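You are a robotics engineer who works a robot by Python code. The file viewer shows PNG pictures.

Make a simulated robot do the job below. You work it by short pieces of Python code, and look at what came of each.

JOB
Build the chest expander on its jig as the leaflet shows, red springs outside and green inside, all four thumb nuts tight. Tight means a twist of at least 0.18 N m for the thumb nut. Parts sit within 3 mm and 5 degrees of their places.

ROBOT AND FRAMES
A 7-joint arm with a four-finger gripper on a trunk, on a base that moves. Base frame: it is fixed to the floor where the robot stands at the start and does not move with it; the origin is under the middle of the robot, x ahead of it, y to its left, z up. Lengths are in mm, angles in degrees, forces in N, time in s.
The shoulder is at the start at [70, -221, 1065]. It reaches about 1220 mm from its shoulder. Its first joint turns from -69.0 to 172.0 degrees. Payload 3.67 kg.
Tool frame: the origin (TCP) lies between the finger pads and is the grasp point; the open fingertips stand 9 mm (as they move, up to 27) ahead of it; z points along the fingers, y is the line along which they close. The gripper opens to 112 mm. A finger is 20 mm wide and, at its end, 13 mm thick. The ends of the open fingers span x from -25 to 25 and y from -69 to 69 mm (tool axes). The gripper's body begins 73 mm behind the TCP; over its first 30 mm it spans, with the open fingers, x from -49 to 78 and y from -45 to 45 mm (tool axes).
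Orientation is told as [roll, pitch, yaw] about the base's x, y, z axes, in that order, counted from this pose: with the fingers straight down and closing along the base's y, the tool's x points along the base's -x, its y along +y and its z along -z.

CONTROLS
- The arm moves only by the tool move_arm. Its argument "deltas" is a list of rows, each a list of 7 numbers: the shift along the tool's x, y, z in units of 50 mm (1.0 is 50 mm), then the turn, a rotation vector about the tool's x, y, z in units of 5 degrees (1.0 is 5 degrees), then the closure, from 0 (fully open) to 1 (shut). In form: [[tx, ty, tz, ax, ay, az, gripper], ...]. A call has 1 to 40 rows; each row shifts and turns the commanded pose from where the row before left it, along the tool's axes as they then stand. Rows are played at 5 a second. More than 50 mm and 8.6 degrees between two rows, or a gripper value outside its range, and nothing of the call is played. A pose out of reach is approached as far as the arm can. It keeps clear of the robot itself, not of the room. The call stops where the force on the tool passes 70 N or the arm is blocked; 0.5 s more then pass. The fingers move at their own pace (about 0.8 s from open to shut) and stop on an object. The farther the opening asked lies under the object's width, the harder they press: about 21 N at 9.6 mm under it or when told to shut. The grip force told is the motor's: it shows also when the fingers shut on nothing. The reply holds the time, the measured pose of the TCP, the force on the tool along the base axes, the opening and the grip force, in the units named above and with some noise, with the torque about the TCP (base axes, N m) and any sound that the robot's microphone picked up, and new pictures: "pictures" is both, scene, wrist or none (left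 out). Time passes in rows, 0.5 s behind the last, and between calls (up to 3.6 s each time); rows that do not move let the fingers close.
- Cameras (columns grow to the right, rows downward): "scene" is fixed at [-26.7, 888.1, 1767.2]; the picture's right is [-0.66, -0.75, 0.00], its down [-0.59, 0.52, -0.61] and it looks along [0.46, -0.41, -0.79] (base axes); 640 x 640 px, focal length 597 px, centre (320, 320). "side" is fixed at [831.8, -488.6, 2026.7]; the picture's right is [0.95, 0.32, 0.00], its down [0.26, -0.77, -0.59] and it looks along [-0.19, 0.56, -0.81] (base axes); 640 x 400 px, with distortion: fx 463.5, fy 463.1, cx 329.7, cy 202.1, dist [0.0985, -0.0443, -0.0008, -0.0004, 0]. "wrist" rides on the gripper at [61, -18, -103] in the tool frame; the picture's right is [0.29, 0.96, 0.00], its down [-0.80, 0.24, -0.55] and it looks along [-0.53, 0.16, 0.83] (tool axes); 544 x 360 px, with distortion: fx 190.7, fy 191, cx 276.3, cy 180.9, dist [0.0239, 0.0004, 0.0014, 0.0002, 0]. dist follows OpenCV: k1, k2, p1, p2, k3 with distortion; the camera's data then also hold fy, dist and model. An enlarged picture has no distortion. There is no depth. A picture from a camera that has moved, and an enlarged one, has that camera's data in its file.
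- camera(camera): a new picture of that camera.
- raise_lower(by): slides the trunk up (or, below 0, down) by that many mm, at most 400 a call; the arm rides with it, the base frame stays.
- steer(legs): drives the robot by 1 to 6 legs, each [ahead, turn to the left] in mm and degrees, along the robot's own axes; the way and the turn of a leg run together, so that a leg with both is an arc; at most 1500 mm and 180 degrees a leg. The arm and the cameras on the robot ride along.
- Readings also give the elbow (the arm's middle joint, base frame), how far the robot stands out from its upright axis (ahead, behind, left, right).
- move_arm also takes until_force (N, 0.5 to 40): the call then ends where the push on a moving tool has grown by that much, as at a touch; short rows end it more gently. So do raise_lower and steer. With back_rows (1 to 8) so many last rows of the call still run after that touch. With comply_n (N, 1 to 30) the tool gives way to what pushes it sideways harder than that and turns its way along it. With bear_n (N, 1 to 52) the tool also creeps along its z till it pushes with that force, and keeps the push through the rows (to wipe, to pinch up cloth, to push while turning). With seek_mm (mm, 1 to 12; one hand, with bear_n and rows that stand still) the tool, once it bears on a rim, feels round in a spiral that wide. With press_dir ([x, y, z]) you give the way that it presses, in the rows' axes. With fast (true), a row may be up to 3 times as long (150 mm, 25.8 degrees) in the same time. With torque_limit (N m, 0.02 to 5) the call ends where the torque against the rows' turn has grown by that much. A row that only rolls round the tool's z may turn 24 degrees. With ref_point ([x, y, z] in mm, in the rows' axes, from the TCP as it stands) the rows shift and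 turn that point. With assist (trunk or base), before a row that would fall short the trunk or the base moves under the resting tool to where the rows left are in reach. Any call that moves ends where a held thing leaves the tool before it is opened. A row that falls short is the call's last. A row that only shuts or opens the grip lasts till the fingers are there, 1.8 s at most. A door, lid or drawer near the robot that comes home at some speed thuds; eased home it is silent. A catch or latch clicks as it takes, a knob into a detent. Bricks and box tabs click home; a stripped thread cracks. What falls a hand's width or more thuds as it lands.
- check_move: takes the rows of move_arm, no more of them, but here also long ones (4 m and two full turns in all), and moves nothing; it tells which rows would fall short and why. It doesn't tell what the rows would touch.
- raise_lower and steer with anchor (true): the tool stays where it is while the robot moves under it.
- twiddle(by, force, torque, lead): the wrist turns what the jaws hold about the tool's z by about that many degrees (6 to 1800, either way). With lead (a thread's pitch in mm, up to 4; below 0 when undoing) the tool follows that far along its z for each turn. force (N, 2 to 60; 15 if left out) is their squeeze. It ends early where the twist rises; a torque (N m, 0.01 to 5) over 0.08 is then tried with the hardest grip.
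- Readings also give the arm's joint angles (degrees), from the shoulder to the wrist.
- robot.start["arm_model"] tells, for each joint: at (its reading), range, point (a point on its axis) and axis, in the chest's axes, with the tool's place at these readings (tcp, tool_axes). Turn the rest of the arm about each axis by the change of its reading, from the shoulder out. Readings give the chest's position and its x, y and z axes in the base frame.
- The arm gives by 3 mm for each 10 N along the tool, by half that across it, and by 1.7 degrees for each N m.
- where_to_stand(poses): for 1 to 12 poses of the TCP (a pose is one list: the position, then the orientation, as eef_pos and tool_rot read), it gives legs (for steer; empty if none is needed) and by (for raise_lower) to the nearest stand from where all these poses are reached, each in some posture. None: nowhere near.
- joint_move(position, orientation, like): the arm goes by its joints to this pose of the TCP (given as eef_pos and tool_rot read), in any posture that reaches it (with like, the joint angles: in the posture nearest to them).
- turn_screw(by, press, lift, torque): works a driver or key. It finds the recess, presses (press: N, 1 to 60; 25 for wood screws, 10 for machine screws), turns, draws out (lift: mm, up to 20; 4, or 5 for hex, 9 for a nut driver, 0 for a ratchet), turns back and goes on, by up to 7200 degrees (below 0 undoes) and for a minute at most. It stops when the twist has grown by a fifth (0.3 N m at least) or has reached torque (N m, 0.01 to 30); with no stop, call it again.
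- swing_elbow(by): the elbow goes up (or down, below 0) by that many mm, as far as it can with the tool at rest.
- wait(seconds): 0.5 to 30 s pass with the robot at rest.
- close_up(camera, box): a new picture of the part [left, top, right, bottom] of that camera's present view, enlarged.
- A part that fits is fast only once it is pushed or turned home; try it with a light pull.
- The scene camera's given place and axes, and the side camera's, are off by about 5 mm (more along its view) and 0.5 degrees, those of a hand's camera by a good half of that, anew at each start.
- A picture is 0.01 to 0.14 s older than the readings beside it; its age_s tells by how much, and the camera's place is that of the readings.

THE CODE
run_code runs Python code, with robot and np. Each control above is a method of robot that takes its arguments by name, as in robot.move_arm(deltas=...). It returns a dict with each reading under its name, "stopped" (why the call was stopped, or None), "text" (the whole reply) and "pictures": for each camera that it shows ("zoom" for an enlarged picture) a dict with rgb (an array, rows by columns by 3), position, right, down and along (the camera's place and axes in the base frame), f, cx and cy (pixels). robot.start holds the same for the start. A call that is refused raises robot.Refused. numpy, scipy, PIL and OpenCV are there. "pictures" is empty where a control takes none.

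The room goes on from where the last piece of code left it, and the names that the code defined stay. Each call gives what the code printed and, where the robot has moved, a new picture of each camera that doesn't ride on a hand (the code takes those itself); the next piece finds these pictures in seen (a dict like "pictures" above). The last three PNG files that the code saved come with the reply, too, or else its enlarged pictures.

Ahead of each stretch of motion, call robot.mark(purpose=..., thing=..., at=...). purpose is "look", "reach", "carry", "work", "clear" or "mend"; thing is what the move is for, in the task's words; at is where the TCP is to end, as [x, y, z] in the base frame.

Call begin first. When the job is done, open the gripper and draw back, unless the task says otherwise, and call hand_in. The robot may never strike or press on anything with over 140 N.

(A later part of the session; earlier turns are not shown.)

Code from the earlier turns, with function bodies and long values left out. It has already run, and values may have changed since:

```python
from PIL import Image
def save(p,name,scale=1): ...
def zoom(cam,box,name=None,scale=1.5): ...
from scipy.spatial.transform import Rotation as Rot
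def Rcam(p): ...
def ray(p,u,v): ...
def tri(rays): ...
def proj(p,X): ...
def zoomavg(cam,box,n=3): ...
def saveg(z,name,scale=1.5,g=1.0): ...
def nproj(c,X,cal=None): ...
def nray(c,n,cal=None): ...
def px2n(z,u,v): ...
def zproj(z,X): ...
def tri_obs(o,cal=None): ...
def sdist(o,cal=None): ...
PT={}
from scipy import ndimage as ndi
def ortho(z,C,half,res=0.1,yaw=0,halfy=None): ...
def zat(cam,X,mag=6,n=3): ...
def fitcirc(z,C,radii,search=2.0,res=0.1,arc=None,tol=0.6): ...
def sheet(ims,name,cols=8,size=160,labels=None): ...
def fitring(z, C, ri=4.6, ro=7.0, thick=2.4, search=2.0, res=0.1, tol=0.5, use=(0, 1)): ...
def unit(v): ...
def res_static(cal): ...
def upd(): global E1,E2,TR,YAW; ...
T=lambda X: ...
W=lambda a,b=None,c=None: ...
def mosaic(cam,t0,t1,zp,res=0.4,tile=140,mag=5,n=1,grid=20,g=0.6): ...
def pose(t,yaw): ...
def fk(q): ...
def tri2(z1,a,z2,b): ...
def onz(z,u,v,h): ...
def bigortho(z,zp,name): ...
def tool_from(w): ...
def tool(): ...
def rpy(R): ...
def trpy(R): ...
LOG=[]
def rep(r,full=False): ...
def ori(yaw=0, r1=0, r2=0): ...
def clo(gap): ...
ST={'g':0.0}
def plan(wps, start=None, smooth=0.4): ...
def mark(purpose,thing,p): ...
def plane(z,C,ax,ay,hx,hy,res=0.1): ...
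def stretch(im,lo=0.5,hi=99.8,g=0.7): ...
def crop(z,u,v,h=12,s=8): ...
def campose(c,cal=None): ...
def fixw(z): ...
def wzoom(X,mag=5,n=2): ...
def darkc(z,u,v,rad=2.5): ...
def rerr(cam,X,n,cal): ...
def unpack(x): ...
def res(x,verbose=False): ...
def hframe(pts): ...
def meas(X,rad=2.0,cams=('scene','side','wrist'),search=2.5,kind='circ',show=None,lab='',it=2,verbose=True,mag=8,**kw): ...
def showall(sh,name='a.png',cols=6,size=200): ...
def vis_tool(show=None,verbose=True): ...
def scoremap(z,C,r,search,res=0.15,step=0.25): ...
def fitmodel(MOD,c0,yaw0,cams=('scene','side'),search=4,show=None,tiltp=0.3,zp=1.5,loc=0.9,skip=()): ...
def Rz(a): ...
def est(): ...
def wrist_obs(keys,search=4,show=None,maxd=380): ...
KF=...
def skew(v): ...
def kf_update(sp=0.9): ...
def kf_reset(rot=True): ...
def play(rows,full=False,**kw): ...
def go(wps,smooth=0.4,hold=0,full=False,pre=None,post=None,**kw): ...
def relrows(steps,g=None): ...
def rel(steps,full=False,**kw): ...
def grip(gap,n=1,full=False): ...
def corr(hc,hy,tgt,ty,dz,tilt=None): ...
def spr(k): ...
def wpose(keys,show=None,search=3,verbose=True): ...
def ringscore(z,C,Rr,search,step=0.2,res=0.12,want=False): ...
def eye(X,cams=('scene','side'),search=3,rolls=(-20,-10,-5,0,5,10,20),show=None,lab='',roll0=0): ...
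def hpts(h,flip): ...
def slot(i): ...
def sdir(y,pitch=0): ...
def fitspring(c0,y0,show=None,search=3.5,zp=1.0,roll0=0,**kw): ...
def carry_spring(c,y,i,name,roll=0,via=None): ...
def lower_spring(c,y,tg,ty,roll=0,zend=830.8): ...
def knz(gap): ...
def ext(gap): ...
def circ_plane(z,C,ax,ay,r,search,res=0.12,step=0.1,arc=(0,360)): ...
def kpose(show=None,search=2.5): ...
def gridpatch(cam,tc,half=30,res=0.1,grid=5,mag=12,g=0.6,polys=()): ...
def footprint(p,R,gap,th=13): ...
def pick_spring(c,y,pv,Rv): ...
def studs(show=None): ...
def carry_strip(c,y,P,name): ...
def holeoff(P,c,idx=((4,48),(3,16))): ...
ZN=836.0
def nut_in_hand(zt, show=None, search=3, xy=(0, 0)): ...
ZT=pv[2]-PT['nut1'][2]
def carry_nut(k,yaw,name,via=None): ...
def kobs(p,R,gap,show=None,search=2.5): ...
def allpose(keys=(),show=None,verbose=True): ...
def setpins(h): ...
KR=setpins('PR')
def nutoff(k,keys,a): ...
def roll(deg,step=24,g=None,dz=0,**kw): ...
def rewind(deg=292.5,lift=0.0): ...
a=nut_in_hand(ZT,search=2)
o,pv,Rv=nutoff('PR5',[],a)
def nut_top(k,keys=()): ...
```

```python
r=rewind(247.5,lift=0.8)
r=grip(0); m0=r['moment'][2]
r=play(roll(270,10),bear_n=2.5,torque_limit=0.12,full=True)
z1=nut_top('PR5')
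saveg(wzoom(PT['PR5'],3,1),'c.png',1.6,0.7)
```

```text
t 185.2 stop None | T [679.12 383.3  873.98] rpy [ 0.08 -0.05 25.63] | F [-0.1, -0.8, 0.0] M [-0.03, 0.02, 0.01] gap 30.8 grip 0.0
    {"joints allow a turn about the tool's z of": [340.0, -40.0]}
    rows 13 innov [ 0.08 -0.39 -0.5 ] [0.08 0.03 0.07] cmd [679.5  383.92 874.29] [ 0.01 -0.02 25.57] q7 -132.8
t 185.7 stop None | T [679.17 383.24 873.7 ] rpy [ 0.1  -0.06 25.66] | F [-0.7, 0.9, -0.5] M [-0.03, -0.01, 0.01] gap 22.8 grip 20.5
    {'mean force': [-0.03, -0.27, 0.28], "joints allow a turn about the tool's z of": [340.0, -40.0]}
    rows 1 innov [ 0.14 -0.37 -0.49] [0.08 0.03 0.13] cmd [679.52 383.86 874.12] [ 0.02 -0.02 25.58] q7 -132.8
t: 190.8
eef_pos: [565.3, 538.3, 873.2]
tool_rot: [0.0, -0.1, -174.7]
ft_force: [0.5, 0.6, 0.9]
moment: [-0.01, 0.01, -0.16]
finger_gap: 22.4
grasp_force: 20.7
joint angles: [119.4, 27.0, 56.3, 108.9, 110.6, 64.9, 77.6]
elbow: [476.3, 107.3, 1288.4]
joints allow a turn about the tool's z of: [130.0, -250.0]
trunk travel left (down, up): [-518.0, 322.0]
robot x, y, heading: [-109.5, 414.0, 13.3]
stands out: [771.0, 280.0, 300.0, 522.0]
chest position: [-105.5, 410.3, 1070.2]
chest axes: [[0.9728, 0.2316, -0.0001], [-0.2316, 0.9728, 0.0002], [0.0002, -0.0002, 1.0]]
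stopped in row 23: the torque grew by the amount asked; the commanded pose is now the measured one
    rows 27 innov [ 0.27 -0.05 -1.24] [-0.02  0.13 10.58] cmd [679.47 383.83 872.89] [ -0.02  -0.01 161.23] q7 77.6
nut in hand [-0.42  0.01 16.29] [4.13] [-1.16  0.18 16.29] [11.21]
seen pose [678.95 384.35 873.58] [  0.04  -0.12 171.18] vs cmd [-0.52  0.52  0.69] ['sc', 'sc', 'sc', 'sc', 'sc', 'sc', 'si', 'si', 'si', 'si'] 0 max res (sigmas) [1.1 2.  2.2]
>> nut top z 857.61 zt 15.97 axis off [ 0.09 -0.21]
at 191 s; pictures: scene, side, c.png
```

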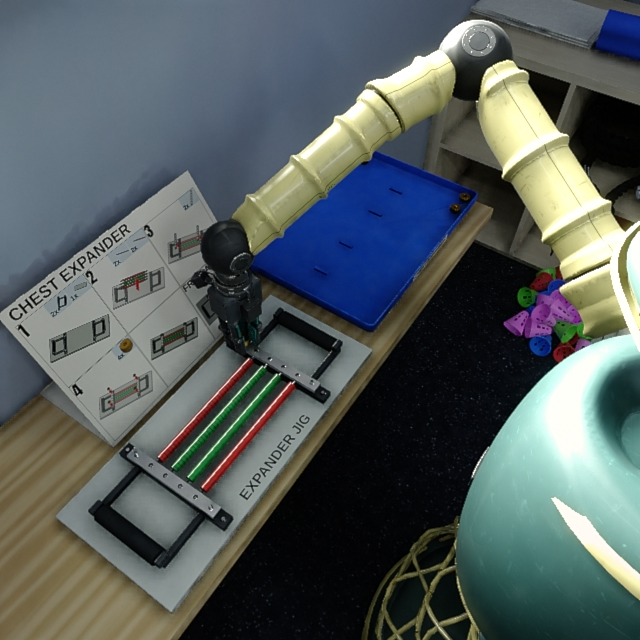

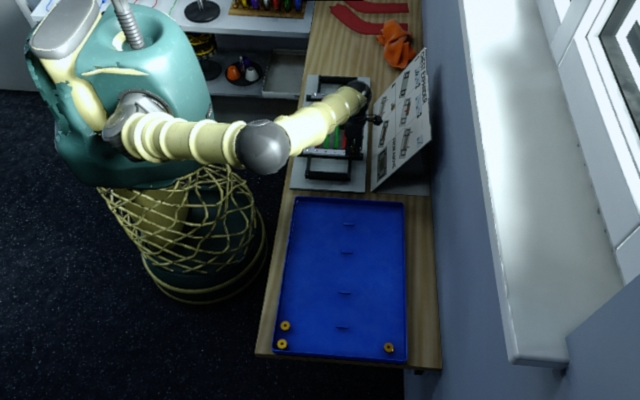

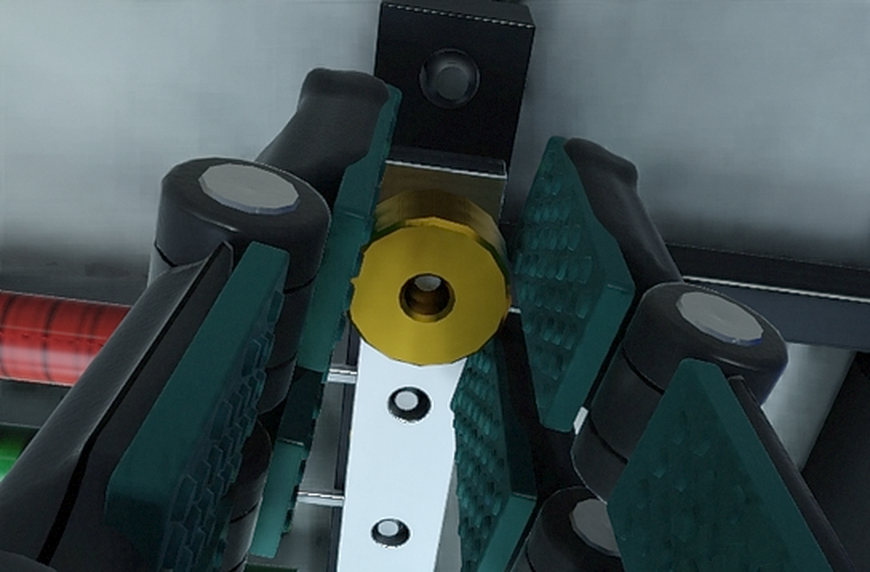

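```python
def kf_yaw():
    p,R=est(); d=Rot.from_matrix(R@KF['R'].T).as_rotvec(); KF['R']=Rz(np.degrees(d[2]))@KF['R']; KF['P'][5,:]=0;KF['P'][:,5]=0; KF['P'][5,5]=np.radians(0.25)**2
kf_reset(True)
def nut_angle(zt=15.9,show=None):
    p,R=tool(); X=p+R@np.array([0,0,zt]); z=wzoom(X,6,2); X=fitcirc(z,X,[4.0],search=2,tol=0.4)['X']
    res=0.05; g=np.sqrt(plane(z,X,R[:,0],R[:,1],15,15,res).clip(0)/255)
    th=np.radians(np.arange(0,360,1.0)); rr=np.arange(10.3,12.6,0.025)
    pol=np.stack([ndi.map_coordinates(g[...,ch],[300+rr[:,None]*np.sin(th)/res,300+rr[:,None]*np.cos(th)/res],order=1) for ch in range(3)],-1)
    G=np.sqrt((ndi.gaussian_filter(pol,(3,0.5,0),order=(1,0,0))**2).sum(-1)); G=G/(G.max(0)+1e-3)
    best=(-1,0,0)
    for ph in np.arange(0,22.5,0.25):
        al=np.radians((np.degrees(th)-ph)%22.5-11.25)
        for ap in np.arange(11.1,11.9,0.04):
            s_=ndi.map_coordinates(G,[(ap/np.cos(al)-rr[0])/0.025,np.arange(360)],order=1).mean()
            if s_>best[0]: best=(s_,ph,ap)
    return best[1],round(best[2],2),round(best[0],2)
def twist(deg,n=2):
    r=robot.move_arm(deltas=roll(deg,abs(deg)/n)+[[0,0,0,0,0,0,ST['g']]]); p,R=tool(); LOG.append((r,p,R)); KF['R']=KF['R']@Rz(deg)
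    print('yaw',round(trpy(est()[1])[2],2),'twist',r['moment'][2],'F',r['ft_force'],'gap',r['finger_gap'],'nut phase in hand',nut_angle(),r['stopped'],[l for l in r['text'].split('\n') if 'sound' in l or 'heard' in l])
    return r
print(trpy(est()[1])[2],nut_angle())
r=twist(5)
if r['moment'][2]<0.26: r=twist(4)
Image.new('RGB',(8,8)).save('a.png')
```

```text
171.15511222891192 (np.float64(10.75), np.float64(11.54), np.float32(0.67))
yaw 167.07 twist 0.26 F [-1.2, -0.1, 0.5] gap 22.7 nut phase in hand (np.float64(9.0), np.float64(11.54), np.float32(0.68)) None []
at 191 s; pictures: scene, side, a.png
```

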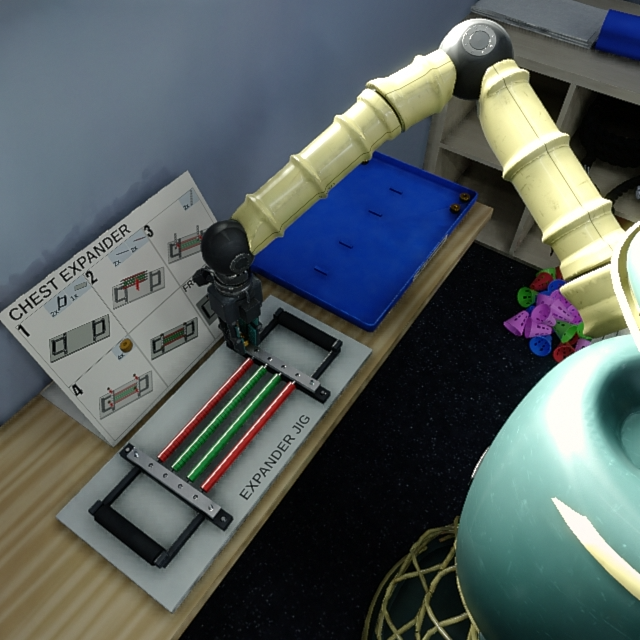

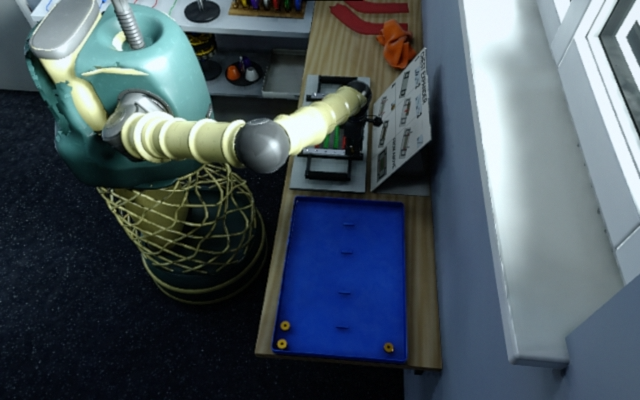

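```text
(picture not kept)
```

```python
r=twist(3)
Image.new('RGB',(8,8)).save('a.png')
```

```text
yaw 164.09 twist 0.24 F [1.9, -0.7, 0.8] gap 22.7 nut phase in hand (np.float64(7.0), np.float64(11.54), np.float32(0.67)) None []
at 192 s; pictures: scene, side, a.png
```

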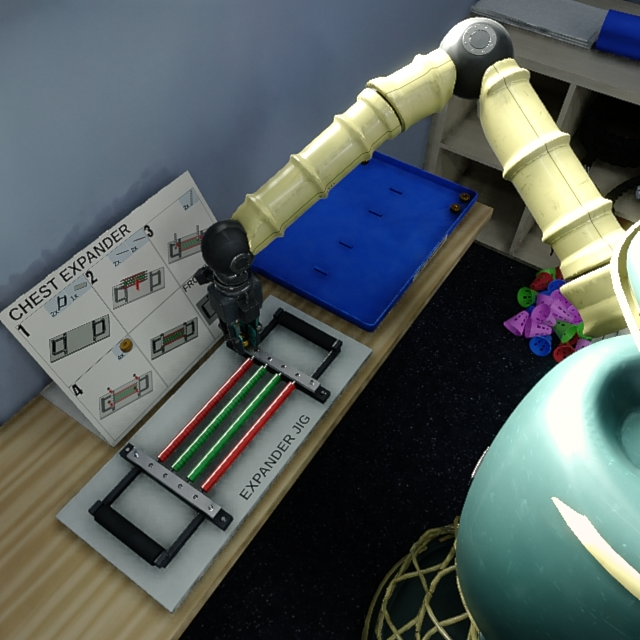

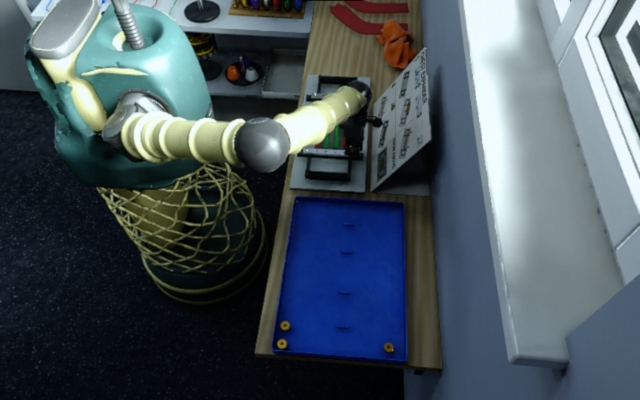

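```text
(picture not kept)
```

```python
r=twist(12,4)
Image.new('RGB',(8,8)).save('a.png')
```

```text
yaw 151.76 twist 0.19 F [-0.6, 0.8, 1.2] gap 22.7 nut phase in hand (np.float64(0.25), np.float64(11.54), np.float32(0.69)) None []
at 193 s; pictures: scene, side, a.png
```

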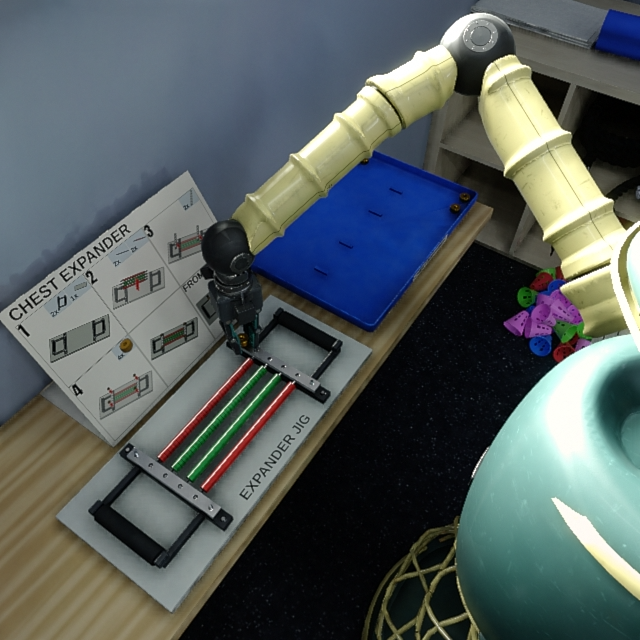

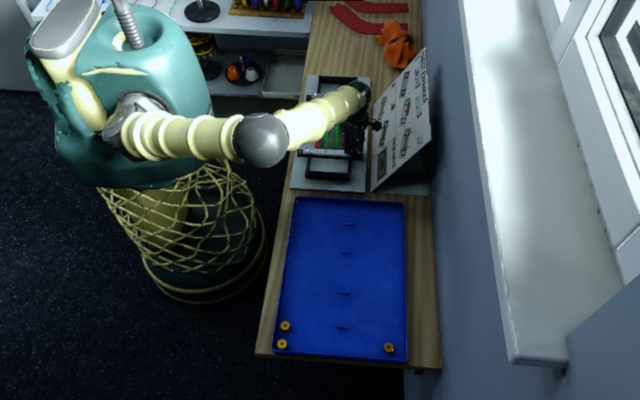

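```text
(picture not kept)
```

```python
known=set(robot.start.keys())|{"joints allow a turn about the tool's z of",'mean force'}
for i,(r_,_,_) in enumerate(LOG):
    ex={k:v for k,v in r_.items() if k not in known and not k.startswith('stopped in')}
    if ex: print(i,r_['t'],ex)
print(LOG[-1][0]['text'])
free=[r_['moment'][2] for r_,_,_ in LOG if r_['grasp_force']<0.3]; print('free twist mean, sd',np.mean(free),np.std(free))
saveg(zat('scene',PT['PR5'],10,2),'b.png',1.3,0.7); saveg(wzoom(PT['PR5'],3,1),'c.png',1.6,0.7)
```

```text
t: 193.3
eef_pos: [565.4, 538.0, 873.4]
tool_rot: [-0.3, -0.3, 165.9]
ft_force: [-0.6, 0.8, 1.2]
moment: [0.01, -0.02, 0.19]
finger_gap: 22.7
grasp_force: 20.4
joint angles: [121.2, 26.0, 53.9, 109.0, 112.3, 62.8, 96.0]
elbow: [470.3, 112.8, 1299.4]
joints allow a turn about the tool's z of: [110.0, -270.0]
trunk travel left (down, up): [-518.0, 322.0]
robot x, y, heading: [-109.6, 414.0, 13.3]
stands out: [768.0, 280.0, 300.0, 515.0]
chest position: [-105.5, 410.3, 1070.2]
chest axes: [[0.9729, 0.2314, -0.0002], [-0.2314, 0.9729, 0.0003], [0.0002, -0.0002, 1.0]]
free twist mean, sd 0.0016129032258064531 0.020960296444829947
at 193 s; pictures: b.png, c.png
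```

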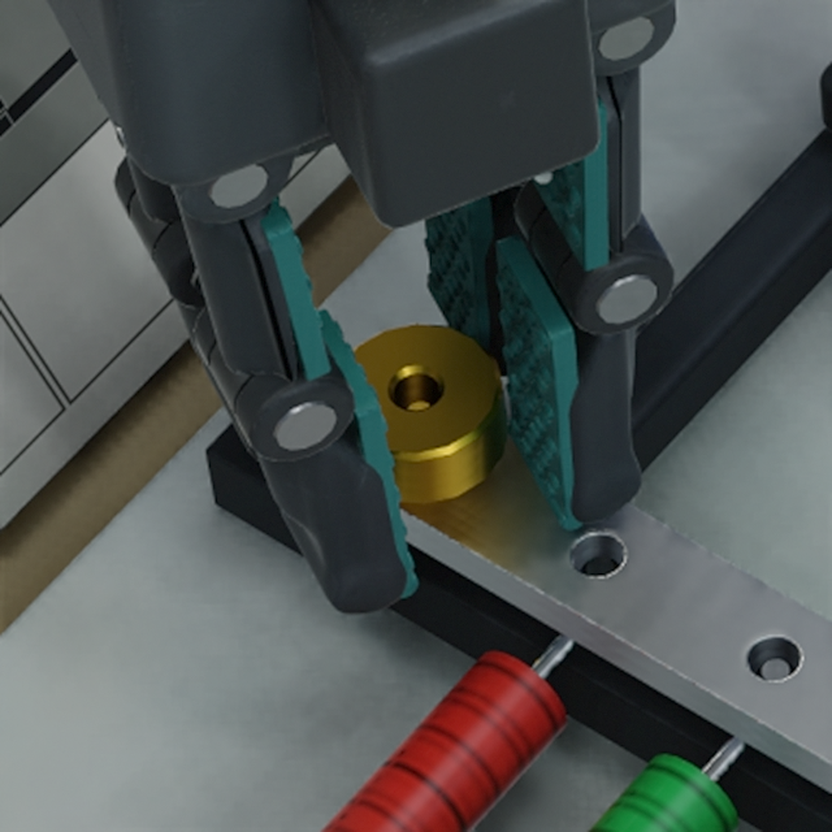

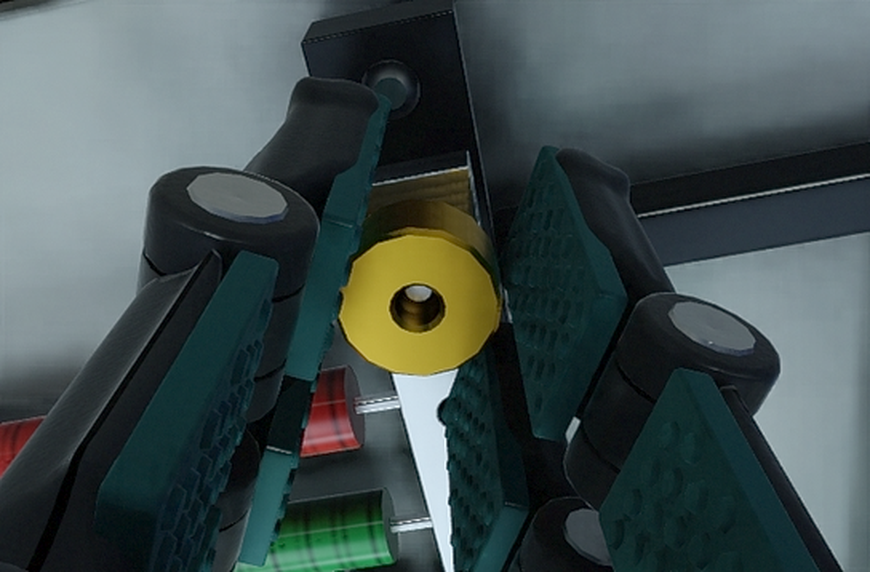

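```python
r=twist(8,2)
r=twist(7,2)
Image.new('RGB',(8,8)).save('a.png')
```

```text
yaw 144.21 twist 0.35 F [2.3, -0.7, 1.1] gap 22.7 nut phase in hand (np.float64(19.0), np.float64(11.58), np.float32(0.71)) None []
yaw 136.85 twist 0.17 F [1.9, -2.7, 0.9] gap 22.7 nut phase in hand (np.float64(12.5), np.float64(11.58), np.float32(0.77)) None []
at 195 s; pictures: scene, side, a.png
```

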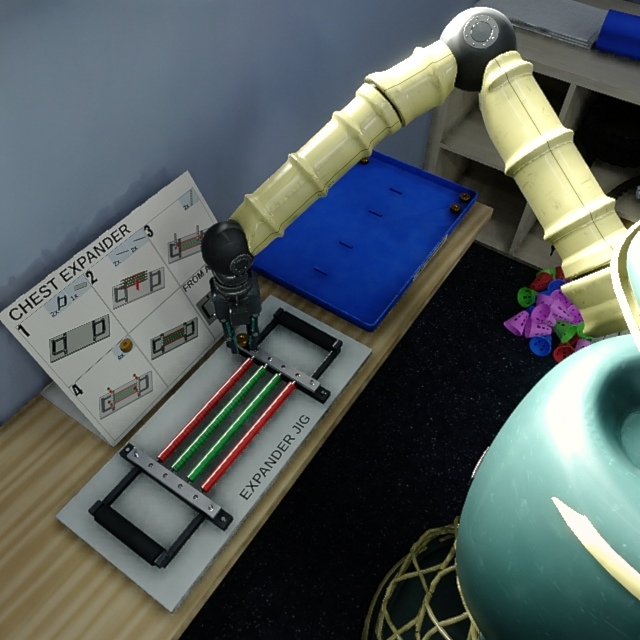

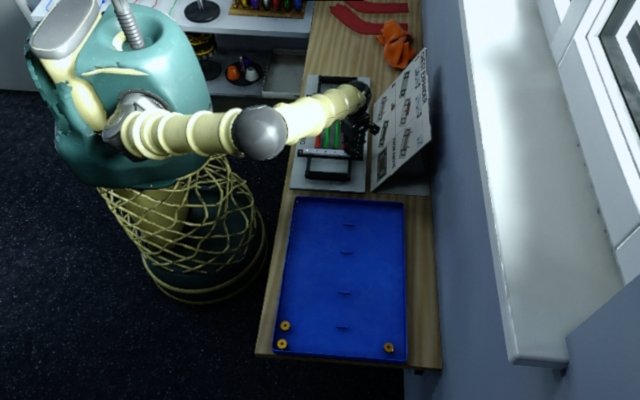

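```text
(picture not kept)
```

```python
mark('clear','first thumb nut',KF['p']+[0,0,30])
r=grip(31.5); kf_reset(True)
p,R=KF['p'].copy(),KF['R'].copy()
g=np.r_[PT['nut3'][:2],ZN]
mark('reach','second thumb nut',g)
h=g+3.0*E1
wps=[(p+[0,0,25],R,90,None),(W(600,50,900),ori(-195),230,None),(h+[0,0,45]+20*E2,ori(-180),230,None),(h+[0,0,34],ori(-180),100,None),(h+[0,0,24],ori(-180),50,None)]
rows,path,end=plan(wps,(p,R)); print(len(rows),robot.check_move(deltas=rows)['text'])
r=go(wps)
sh=[]; pv,Rv=allpose([],sh); print(T(pv-g)); a=nut_in_hand(pv[2]-PT['nut3'][2],sh,3,xy=((PT['nut3']-pv)@Rv)[:2]); print((PT['nut3']-pv)@Rv)
n1=meas(PT['PR5']+[0,0,5.8],4.05,cams=('scene','side'),search=1.5,show=sh,lab='nut on PR5')
PT['PR0']=meas(PT['PR0'],2.0,cams=('scene','side'),search=1.5,show=sh,lab='PR0',mag=10)
showall(sh,'b.png',cols=7,size=180)
```

```text
t 195.2 stop None | T [679.36 385.6  873.99] rpy [ -0.03   0.09 136.42] | F [0.4, 0.0, -0.3] M [-0.01, -0.02, 0.01] gap 31.8 grip 0.0
    {'mean force': [0.52, -0.72, 0.56], "joints allow a turn about the tool's z of": [90.0, -290.0]}
    rows 1 innov [-0.32  1.49  0.51] [-0.11 -0.28  0.28] cmd [679.63 384.56 873.14] [  0.04   0.04 136.28] q7 110.9
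19 every row is in reach
t 199.6 stop None | T [ 529.5  -231.42  859.98] rpy [  0.16  -0.31 179.86] | F [-0.2, 0.5, 0.4] M [-0.02, 0.0, 0.01] gap 31.8 grip 0.0
    {"joints allow a turn about the tool's z of": [150.0, -180.0]}
    rows 19 innov [-0.64 -2.03  0.04] [-0.08  0.3  -0.15] cmd [ 529.33 -230.09  860.18] [  0.    -0.13 179.97] q7 15.8
seen pose [ 529.04 -231.24  860.35] [  0.07  -0.25 179.87] vs cmd [-0.29 -1.15  0.17] ['sc', 'sc', 'sc', 'sc', 'si', 'si', 'si', 'si'] 0 max res (sigmas) [0.5 0.5 0.7]
[ 2.2  -2.14 24.35]
nut in hand [-2.44 -2.4  40.58] [4.11] [-2.45 -2.4  40.58] [11.6]
[-2.03 -2.18 40.59]
nut on PR5 [679.07 384.17 857.92] res [0.01 0.01]
PR0 [518.92 384.6  851.72] res [0.01 0.01]
at 200 s; pictures: scene, side, b.png
```

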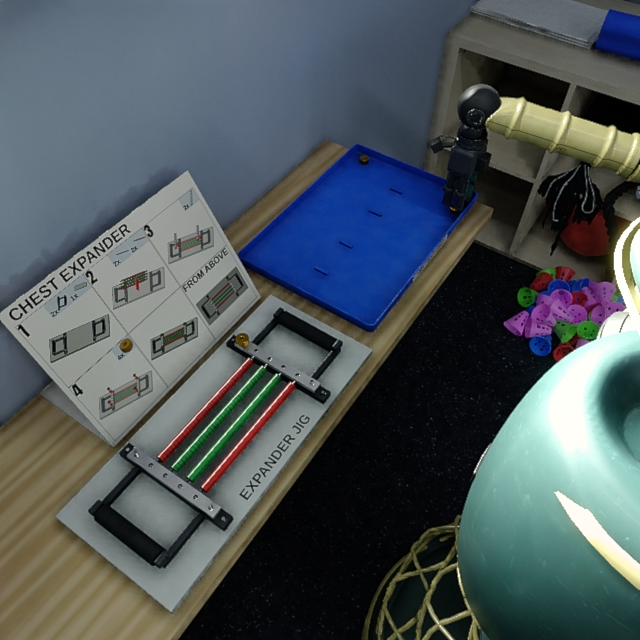

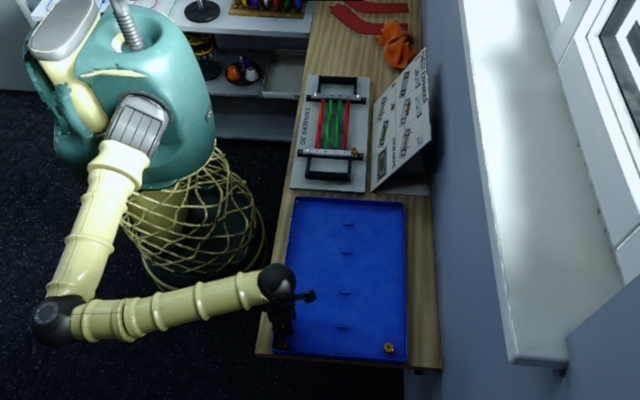

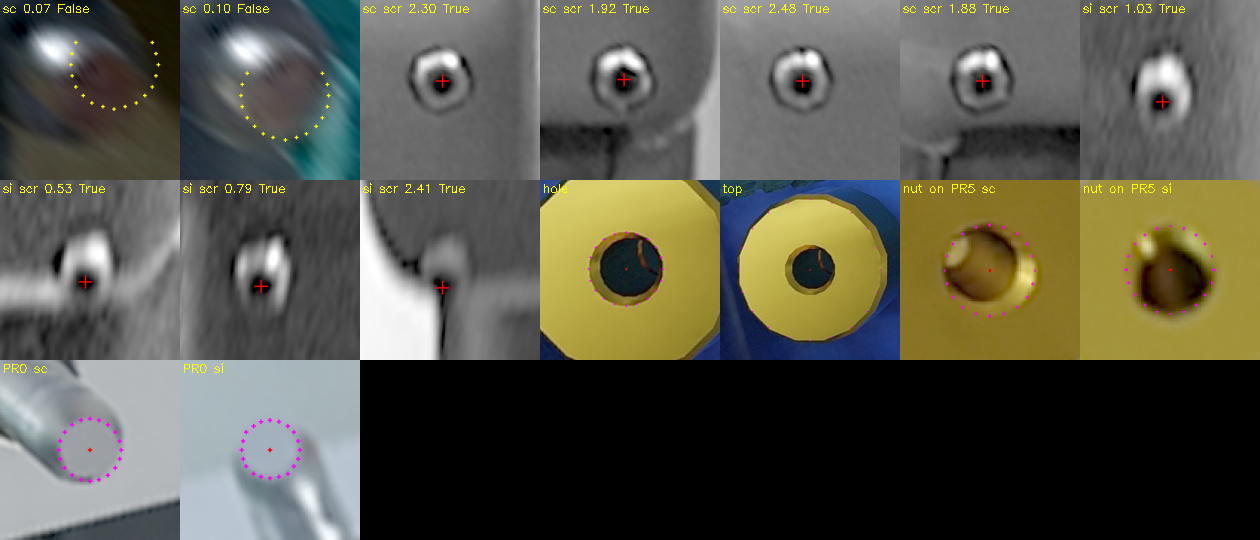

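```python
d=T(g-pv)
r=rel([([0,2.0,-5],),([-0.3,0,-5],),([-0.4,0,-5],),([-0.5,0,-5],),([-0.4,0,d[2]+20],)],until_force=3)
sh=[]; pv,Rv=allpose(); print((PT['nut3']-pv)@Rv); ZT=pv[2]-PT['nut3'][2]; a=nut_in_hand(ZT,sh)
if abs(a[0])<1.0 and abs(a[1])<1.5 and ZT<18:
    r=grip(0); a=nut_in_hand(ZT,sh)
showall(sh,cols=4,size=250)
```

```text
t 201.1 stop None | T [ 527.14 -229.22  833.98] rpy [  0.1   -0.32 179.9 ] | F [0.1, -0.3, 0.1] M [0.0, 0.0, -0.02] gap 31.8 grip 0.0
    {"joints allow a turn about the tool's z of": [150.0, -180.0]}
    rows 5 innov [-0.15 -1.63 -1.09] [-0.05  0.18 -0.1 ] cmd [ 527.65 -228.64  835.41] [ -0.02  -0.17 179.96] q7 15.6
seen pose [ 527.85 -229.28  834.49] [  0.03  -0.22 179.88] vs cmd [ 0.2  -0.63 -0.92] ['sc', 'sc', 'sc', 'sc', 'si', 'si', 'si', 'si'] 0 max res (sigmas) [0.7 0.7 0.9]
[-0.95 -0.18 14.73]
nut in hand [-1.27 -0.18 14.73] [4.12] [-1.31 -0.18 14.73] [11.62]
at 201 s; pictures: scene, side, a.png
```

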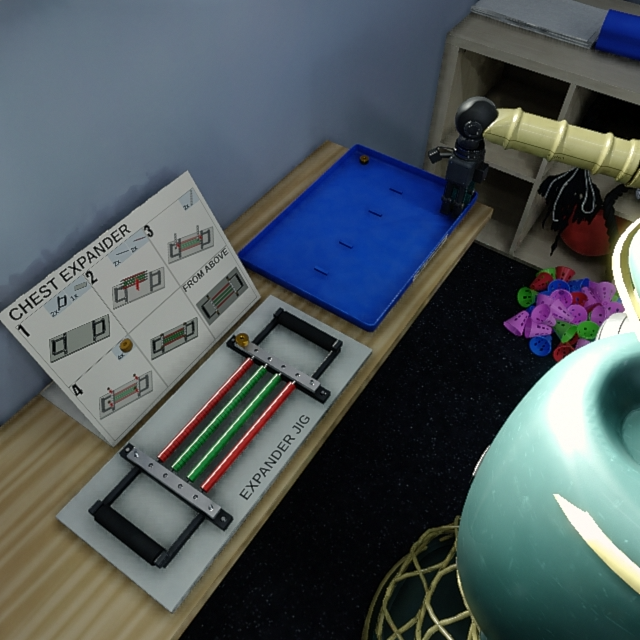

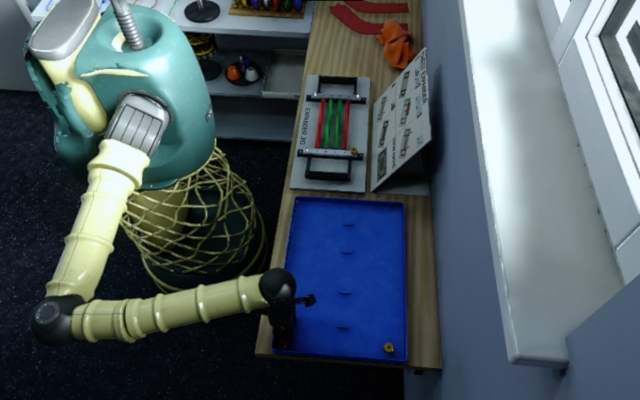

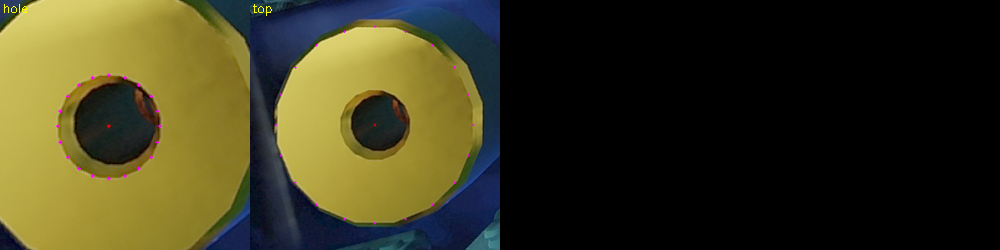

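```python
r=rel([([-0.6,0.1,0.3],None,1.0),([0,0,0],)])
sh=[]; pv,Rv=allpose(); ZT=pv[2]-PT['nut3'][2]; a=nut_in_hand(ZT,sh); print(nut_angle(ZT))
showall(sh,cols=4,size=250)
```

```text
t 201.8 stop None | T [ 526.5  -227.73  834.67] rpy [  0.12  -0.21 179.93] | F [1.1, 3.0, 1.5] M [0.0, -0.05, 0.02] gap 22.9 grip 20.8
    {"joints allow a turn about the tool's z of": [150.0, -180.0]}
    rows 2 innov [-0.1   0.37 -0.97] [-0.03  0.03 -0.03] cmd [ 527.01 -228.43  835.41] [ -0.04  -0.18 179.96] q7 15.2
seen pose [ 526.71 -228.34  835.3 ] [ -0.03  -0.18 179.94] vs cmd [-0.3   0.09 -0.11] ['sc', 'sc', 'sc', 'sc', 'si', 'si', 'si', 'si'] 0 max res (sigmas) [0.6 0.7 0.9]
nut in hand [-0.33  0.   15.53] [4.1] [-0.48  0.12 15.53] [11.47]
(np.float64(6.0), np.float64(11.5), np.float32(0.82))
at 202 s; pictures: scene, side, a.png
```

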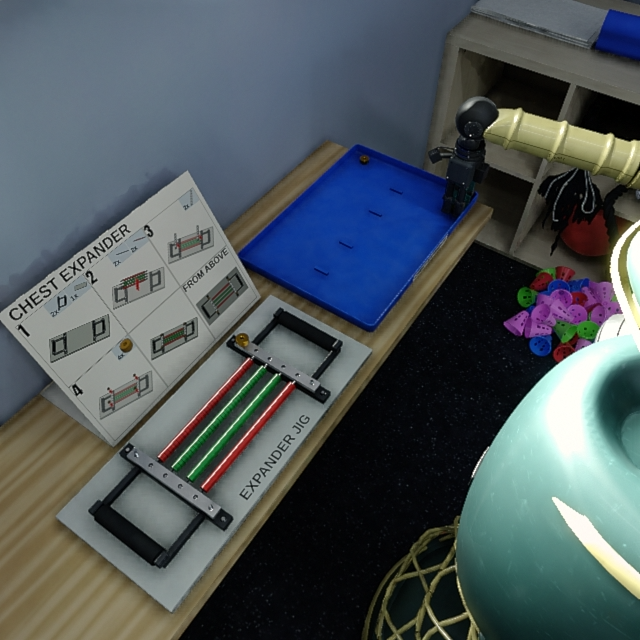

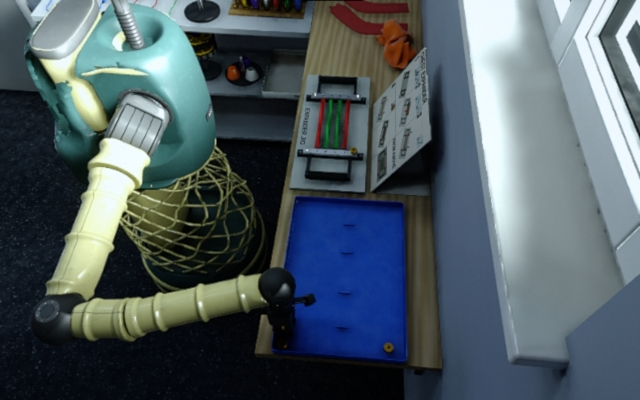

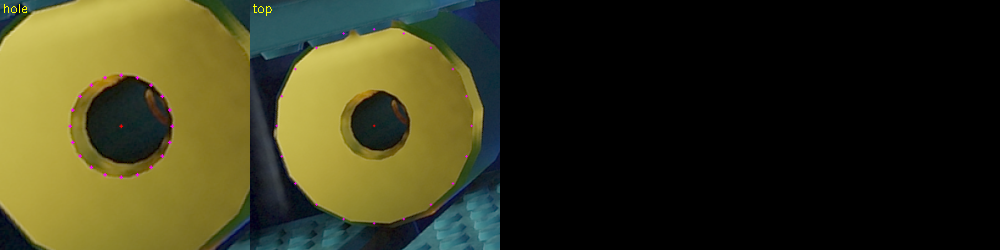

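```python
def carry_nut(k,y0,y1,name,away=(0,0),via=None):
    p,R=KF['p'].copy(),KF['R'].copy(); pn=PT[k]+[0,0,ZT+17.2+5.0]
    mark('carry',name,pn-[0,0,13])
    a0=p+W(away[0],away[1],34)
    mid=np.r_[(0.55*p+0.45*pn)[:2],pn[2]+22] if via is None else W(via[0],via[1],pn[2]+22)
    wps=[(p+W(away[0]*0.6,away[1]*0.6,4),R,60,None),(a0,R,100,None),(mid,ori(y0+(y1-12-y0)*0.47),220,None),(pn+[0,0,18],ori(y1-12),220,None),(pn,ori(y1),50,None)]
    rows,path,end=plan(wps,(p,R)); t=robot.check_move(deltas=rows)['text']; print(len(rows),t); assert 'every row' in t
    return go(wps)
KR=setpins('PR')
r=carry_nut('PR0',-180,58,'second thumb nut',away=(3,0))
sh=[]; a=nut_in_hand(ZT,sh,search=2); o,pv,Rv=nutoff('PR0',[],a); allpose(KR,sh)
showall(sh,cols=7,size=180); saveg(wzoom(PT['PR0'],2.5,1),'c.png',1.6,0.7)
```

```text
36 every row is in reach
t 209.5 stop None | T [518.11 385.61 891.02] rpy [ 0.35 -0.2  57.99] | F [0.3, -0.4, -0.8] M [0.0, 0.01, -0.08] gap 22.9 grip 20.9
    {"joints allow a turn about the tool's z of": [360.0, -20.0]}
    rows 36 innov [-0.87  0.36  1.36] [0.3  0.2  0.02] cmd [518.57 384.63 890.22] [ 0.08 -0.03 58.03] q7 -150.7
nut in hand [-0.29 -0.   15.53] [4.11] [-0.55  0.17 15.53] [11.45]
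seen pose [517.9  385.63 891.28] [ 0.26 -0.18 58.03] vs cmd [-0.66  1.01  1.05] ['sc', 'sc', 'sc', 'sc', 'sc', 'si', 'si', 'si', 'si'] 0 max res (sigmas) [1.2 1.6 1.7]
nut bottom - stud top [-0.93  1.45  6.83] tool axis off [-1.07  1.17] tilt [ 0.26 -0.18]
   PR1 [-2.65 -2.11]   PR2 [ 0.21 -0.12]   PR3 [ 0.35 -0.27]   PR4 [ 0.35 -0.38]
seen pose [517.74 385.72 891.25] [ 0.33 -0.16 58.06] vs cmd [-0.82  1.1   1.02] ['sc', 'sc', 'sc', 'sc', 'sc', 'si', 'si', 'si', 'si'] 4 max res (sigmas) [ 2.2 10.  11.7]
at 209 s; pictures: scene, side, a.png, c.png
```

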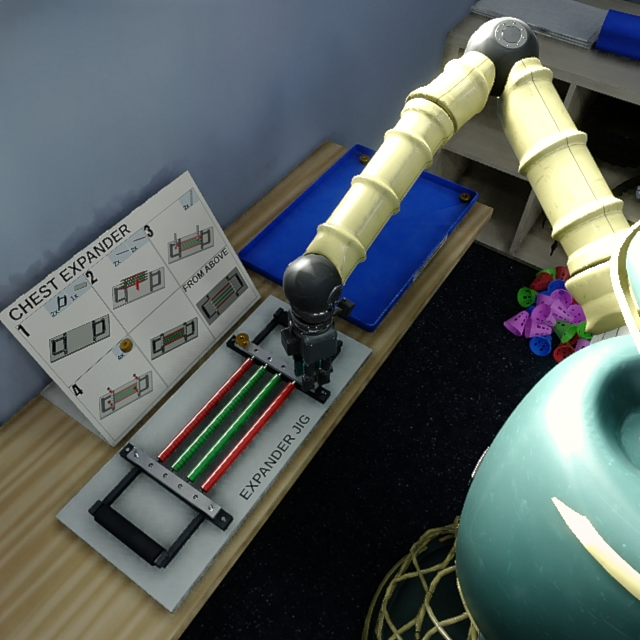

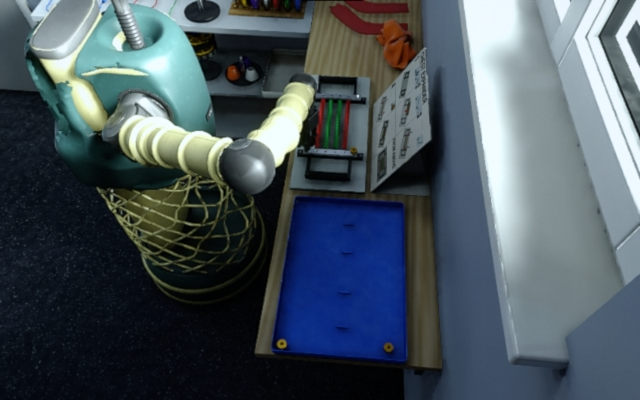

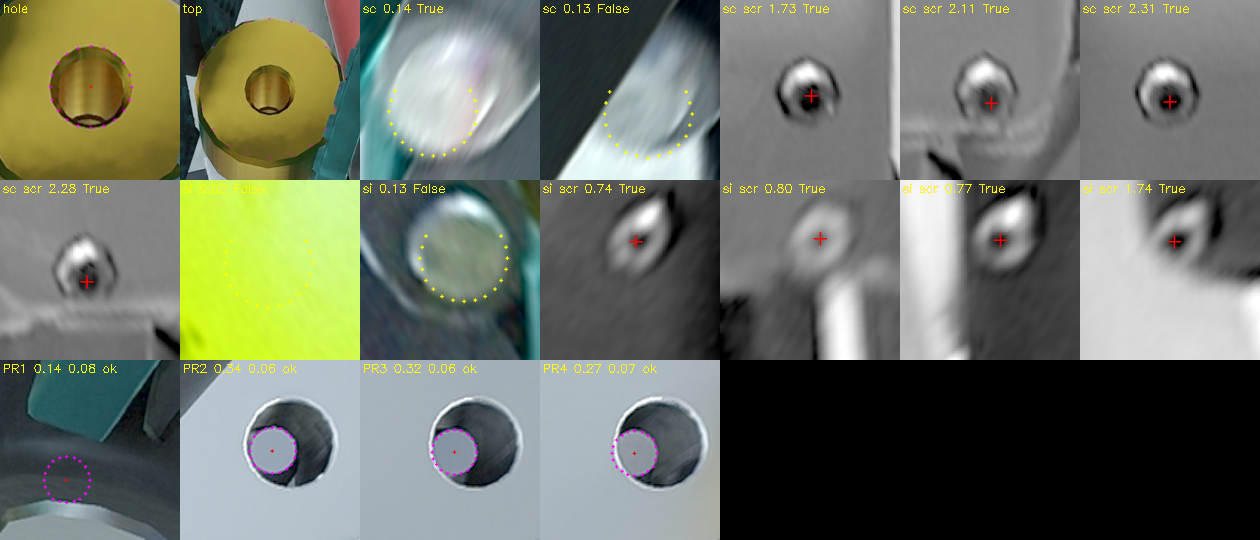

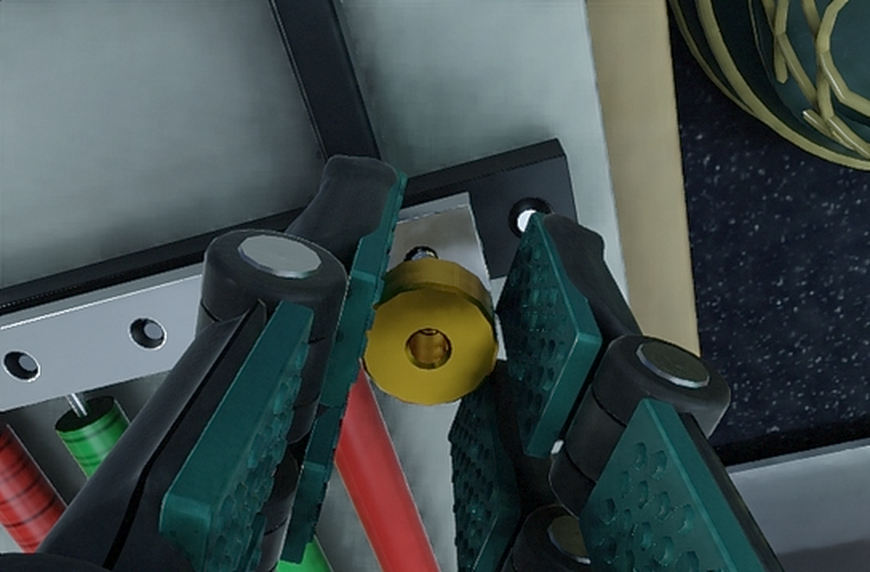

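```python
def axoff(k,keys=()):
    pv,Rv=allpose(keys); o=T(pv+Rv@np.array([-0.1,0,ZT+17.2])-PT[k]); print('>> nut bottom - stud top',o); return o
def set_nut(k,keys=()):
    o=axoff(k,keys)
    rel([([-o[0]*0.85,-o[1]*0.85,-(o[2]-1.5)],)])
    o=axoff(k,keys); assert np.hypot(*o[:2])<1.3
    n=o[2]+8.3
    r=rel([([-o[0]*0.7,-o[1]*0.7,-1.5],)]+[([0,0,-(n-1.5)/4],)]*4,until_force=3.5)
    return r,axoff(k,keys)
r,o=set_nut('PR0',KR[1:])
if o[2]<-7.2:
    mark('work','second thumb nut',KF['p']-[0,0,3])
    r=play(roll(292.5),bear_n=3,torque_limit=0.15); z1=nut_top('PR0')
saveg(wzoom(PT['PR0'],3,1),'c.png',1.6,0.7)
```

```text
PR2 [ 0.21 -0.11]   PR3 [ 0.35 -0.27]   PR4 [ 0.36 -0.38]
seen pose [517.72 385.72 891.25] [ 0.33 -0.15 58.06] vs cmd [-0.85  1.09  1.02] ['sc', 'sc', 'sc', 'sc', 'sc', 'si', 'si', 'si', 'si'] 3 max res (sigmas) [1.3 1.9 2.2]
>> nut bottom - stud top [-1.27  1.38  6.8 ]
t 210.1 stop None | T [519.04 383.72 887.02] rpy [ 0.34 -0.2  58.02] | F [-0.4, -0.4, -0.6] M [0.0, -0.01, -0.01] gap 22.9 grip 20.9
    {"joints allow a turn about the tool's z of": [360.0, -20.0]}
    rows 1 innov [-0.53 -0.37  1.79] [ 0.3   0.16 -0.04] cmd [519.5  383.36 885.59] [ 0.14 -0.06 58.04] q7 -150.7
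   PR2 [ 0.71 -0.11]   PR3 [ 0.99 -0.2 ]   PR4 [ 1.13 -0.27]
seen pose [518.58 384.2  886.64] [ 0.37 -0.17 57.98] vs cmd [-0.92  0.84  1.05] ['sc', 'sc', 'sc', 'sc', 'sc', 'si', 'si', 'si', 'si'] 3 max res (sigmas) [1.  1.6 2.3]
>> nut bottom - stud top [-0.42 -0.12  2.19]
t 211.4 stop stopped in row 4: the force on the tool changed by as much as was asked; the commanded pose now lies on the row's line, as far along as the tool got | T [519.79 383.02 883.99] rpy [ 0.32 -0.26 57.91] | F [-2.2, 1.1, -1.5] M [0.01, 0.09, 0.01] gap 22.9 grip 20.7
    {"joints allow a turn about the tool's z of": [360.0, -20.0], 'stopped in row 4': "the force on the tool changed by as much as was asked; the commanded pose now lies on the row's line, as far along as the tool got"}
    rows 5 innov [ 0.02 -0.43  4.98] [ 0.31  0.07 -0.11] cmd [519.82 383.36 883.4 ] [ 0.16 -0.07 58.03] q7 -150.7
   PR2 [ 1.76 -0.31]   PR3 [ 2.27 -0.43]   PR4 [ 2.68 -0.58]
seen pose [518.85 384.03 882.92] [ 0.45 -0.2  57.91] vs cmd [-0.98  0.67 -0.48] ['sc', 'sc', 'sc', 'sc', 'sc', 'si', 'si', 'si', 'si'] 3 max res (sigmas) [1.2 1.3 2.4]
>> nut bottom - stud top [-0.18 -0.25 -1.53]
at 211 s; pictures: scene, side, c.png
```

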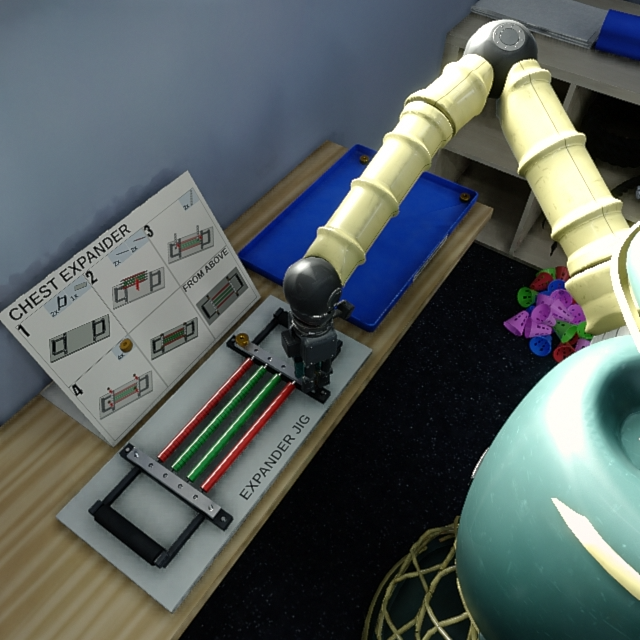

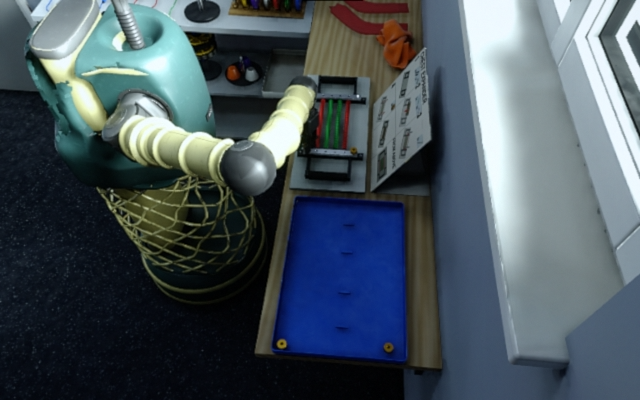

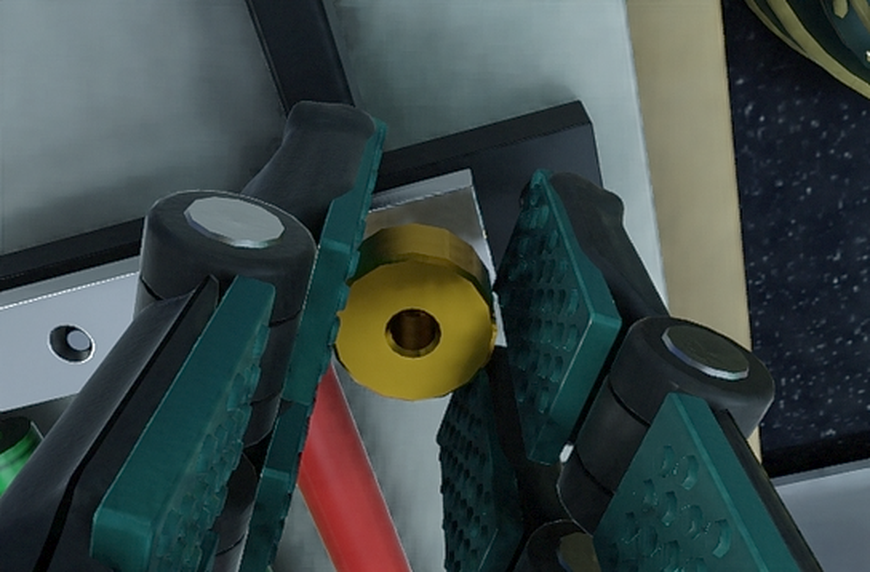

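```python
r=rel([([-0.25,0.35,-0.3],)]+[([0,0,-1.3],)]*5,until_force=5)
o=axoff('PR0',KR[1:]); a=nut_in_hand(ZT,search=2)
saveg(wzoom(PT['PR0'],3,1),'c.png',1.6,0.7)
```

```text
t 212.8 stop None | T [519.01 382.94 875.65] rpy [ 0.24 -0.25 58.06] | F [0.0, 0.2, -1.3] M [0.01, -0.01, 0.0] gap 22.9 grip 20.5
    {"joints allow a turn about the tool's z of": [360.0, -20.0]}
    rows 6 innov [-0.37 -0.01 -0.78] [ 0.13 -0.07 -0.03] cmd [519.5  383.71 876.21] [ 0.16 -0.09 58.03] q7 -150.2
   PR2 [ 0.08 -1.63]   PR3 [ 0.22 -1.63]   PR4 [ 0.16 -1.65]
seen pose [518.6  384.53 876.29] [ 0.29 -0.16 58.  ] vs cmd [-0.9   0.82  0.07] ['sc', 'sc', 'sc', 'sc', 'si', 'si', 'si', 'si'] 3 max res (sigmas) [1.2 1.3 2.6]
>> nut bottom - stud top [-0.36  0.18 -8.16]
nut in hand [-0.26 -0.01 15.53] [4.11] [-0.71  0.09 15.53] [11.4]
at 213 s; pictures: scene, side, c.png
```

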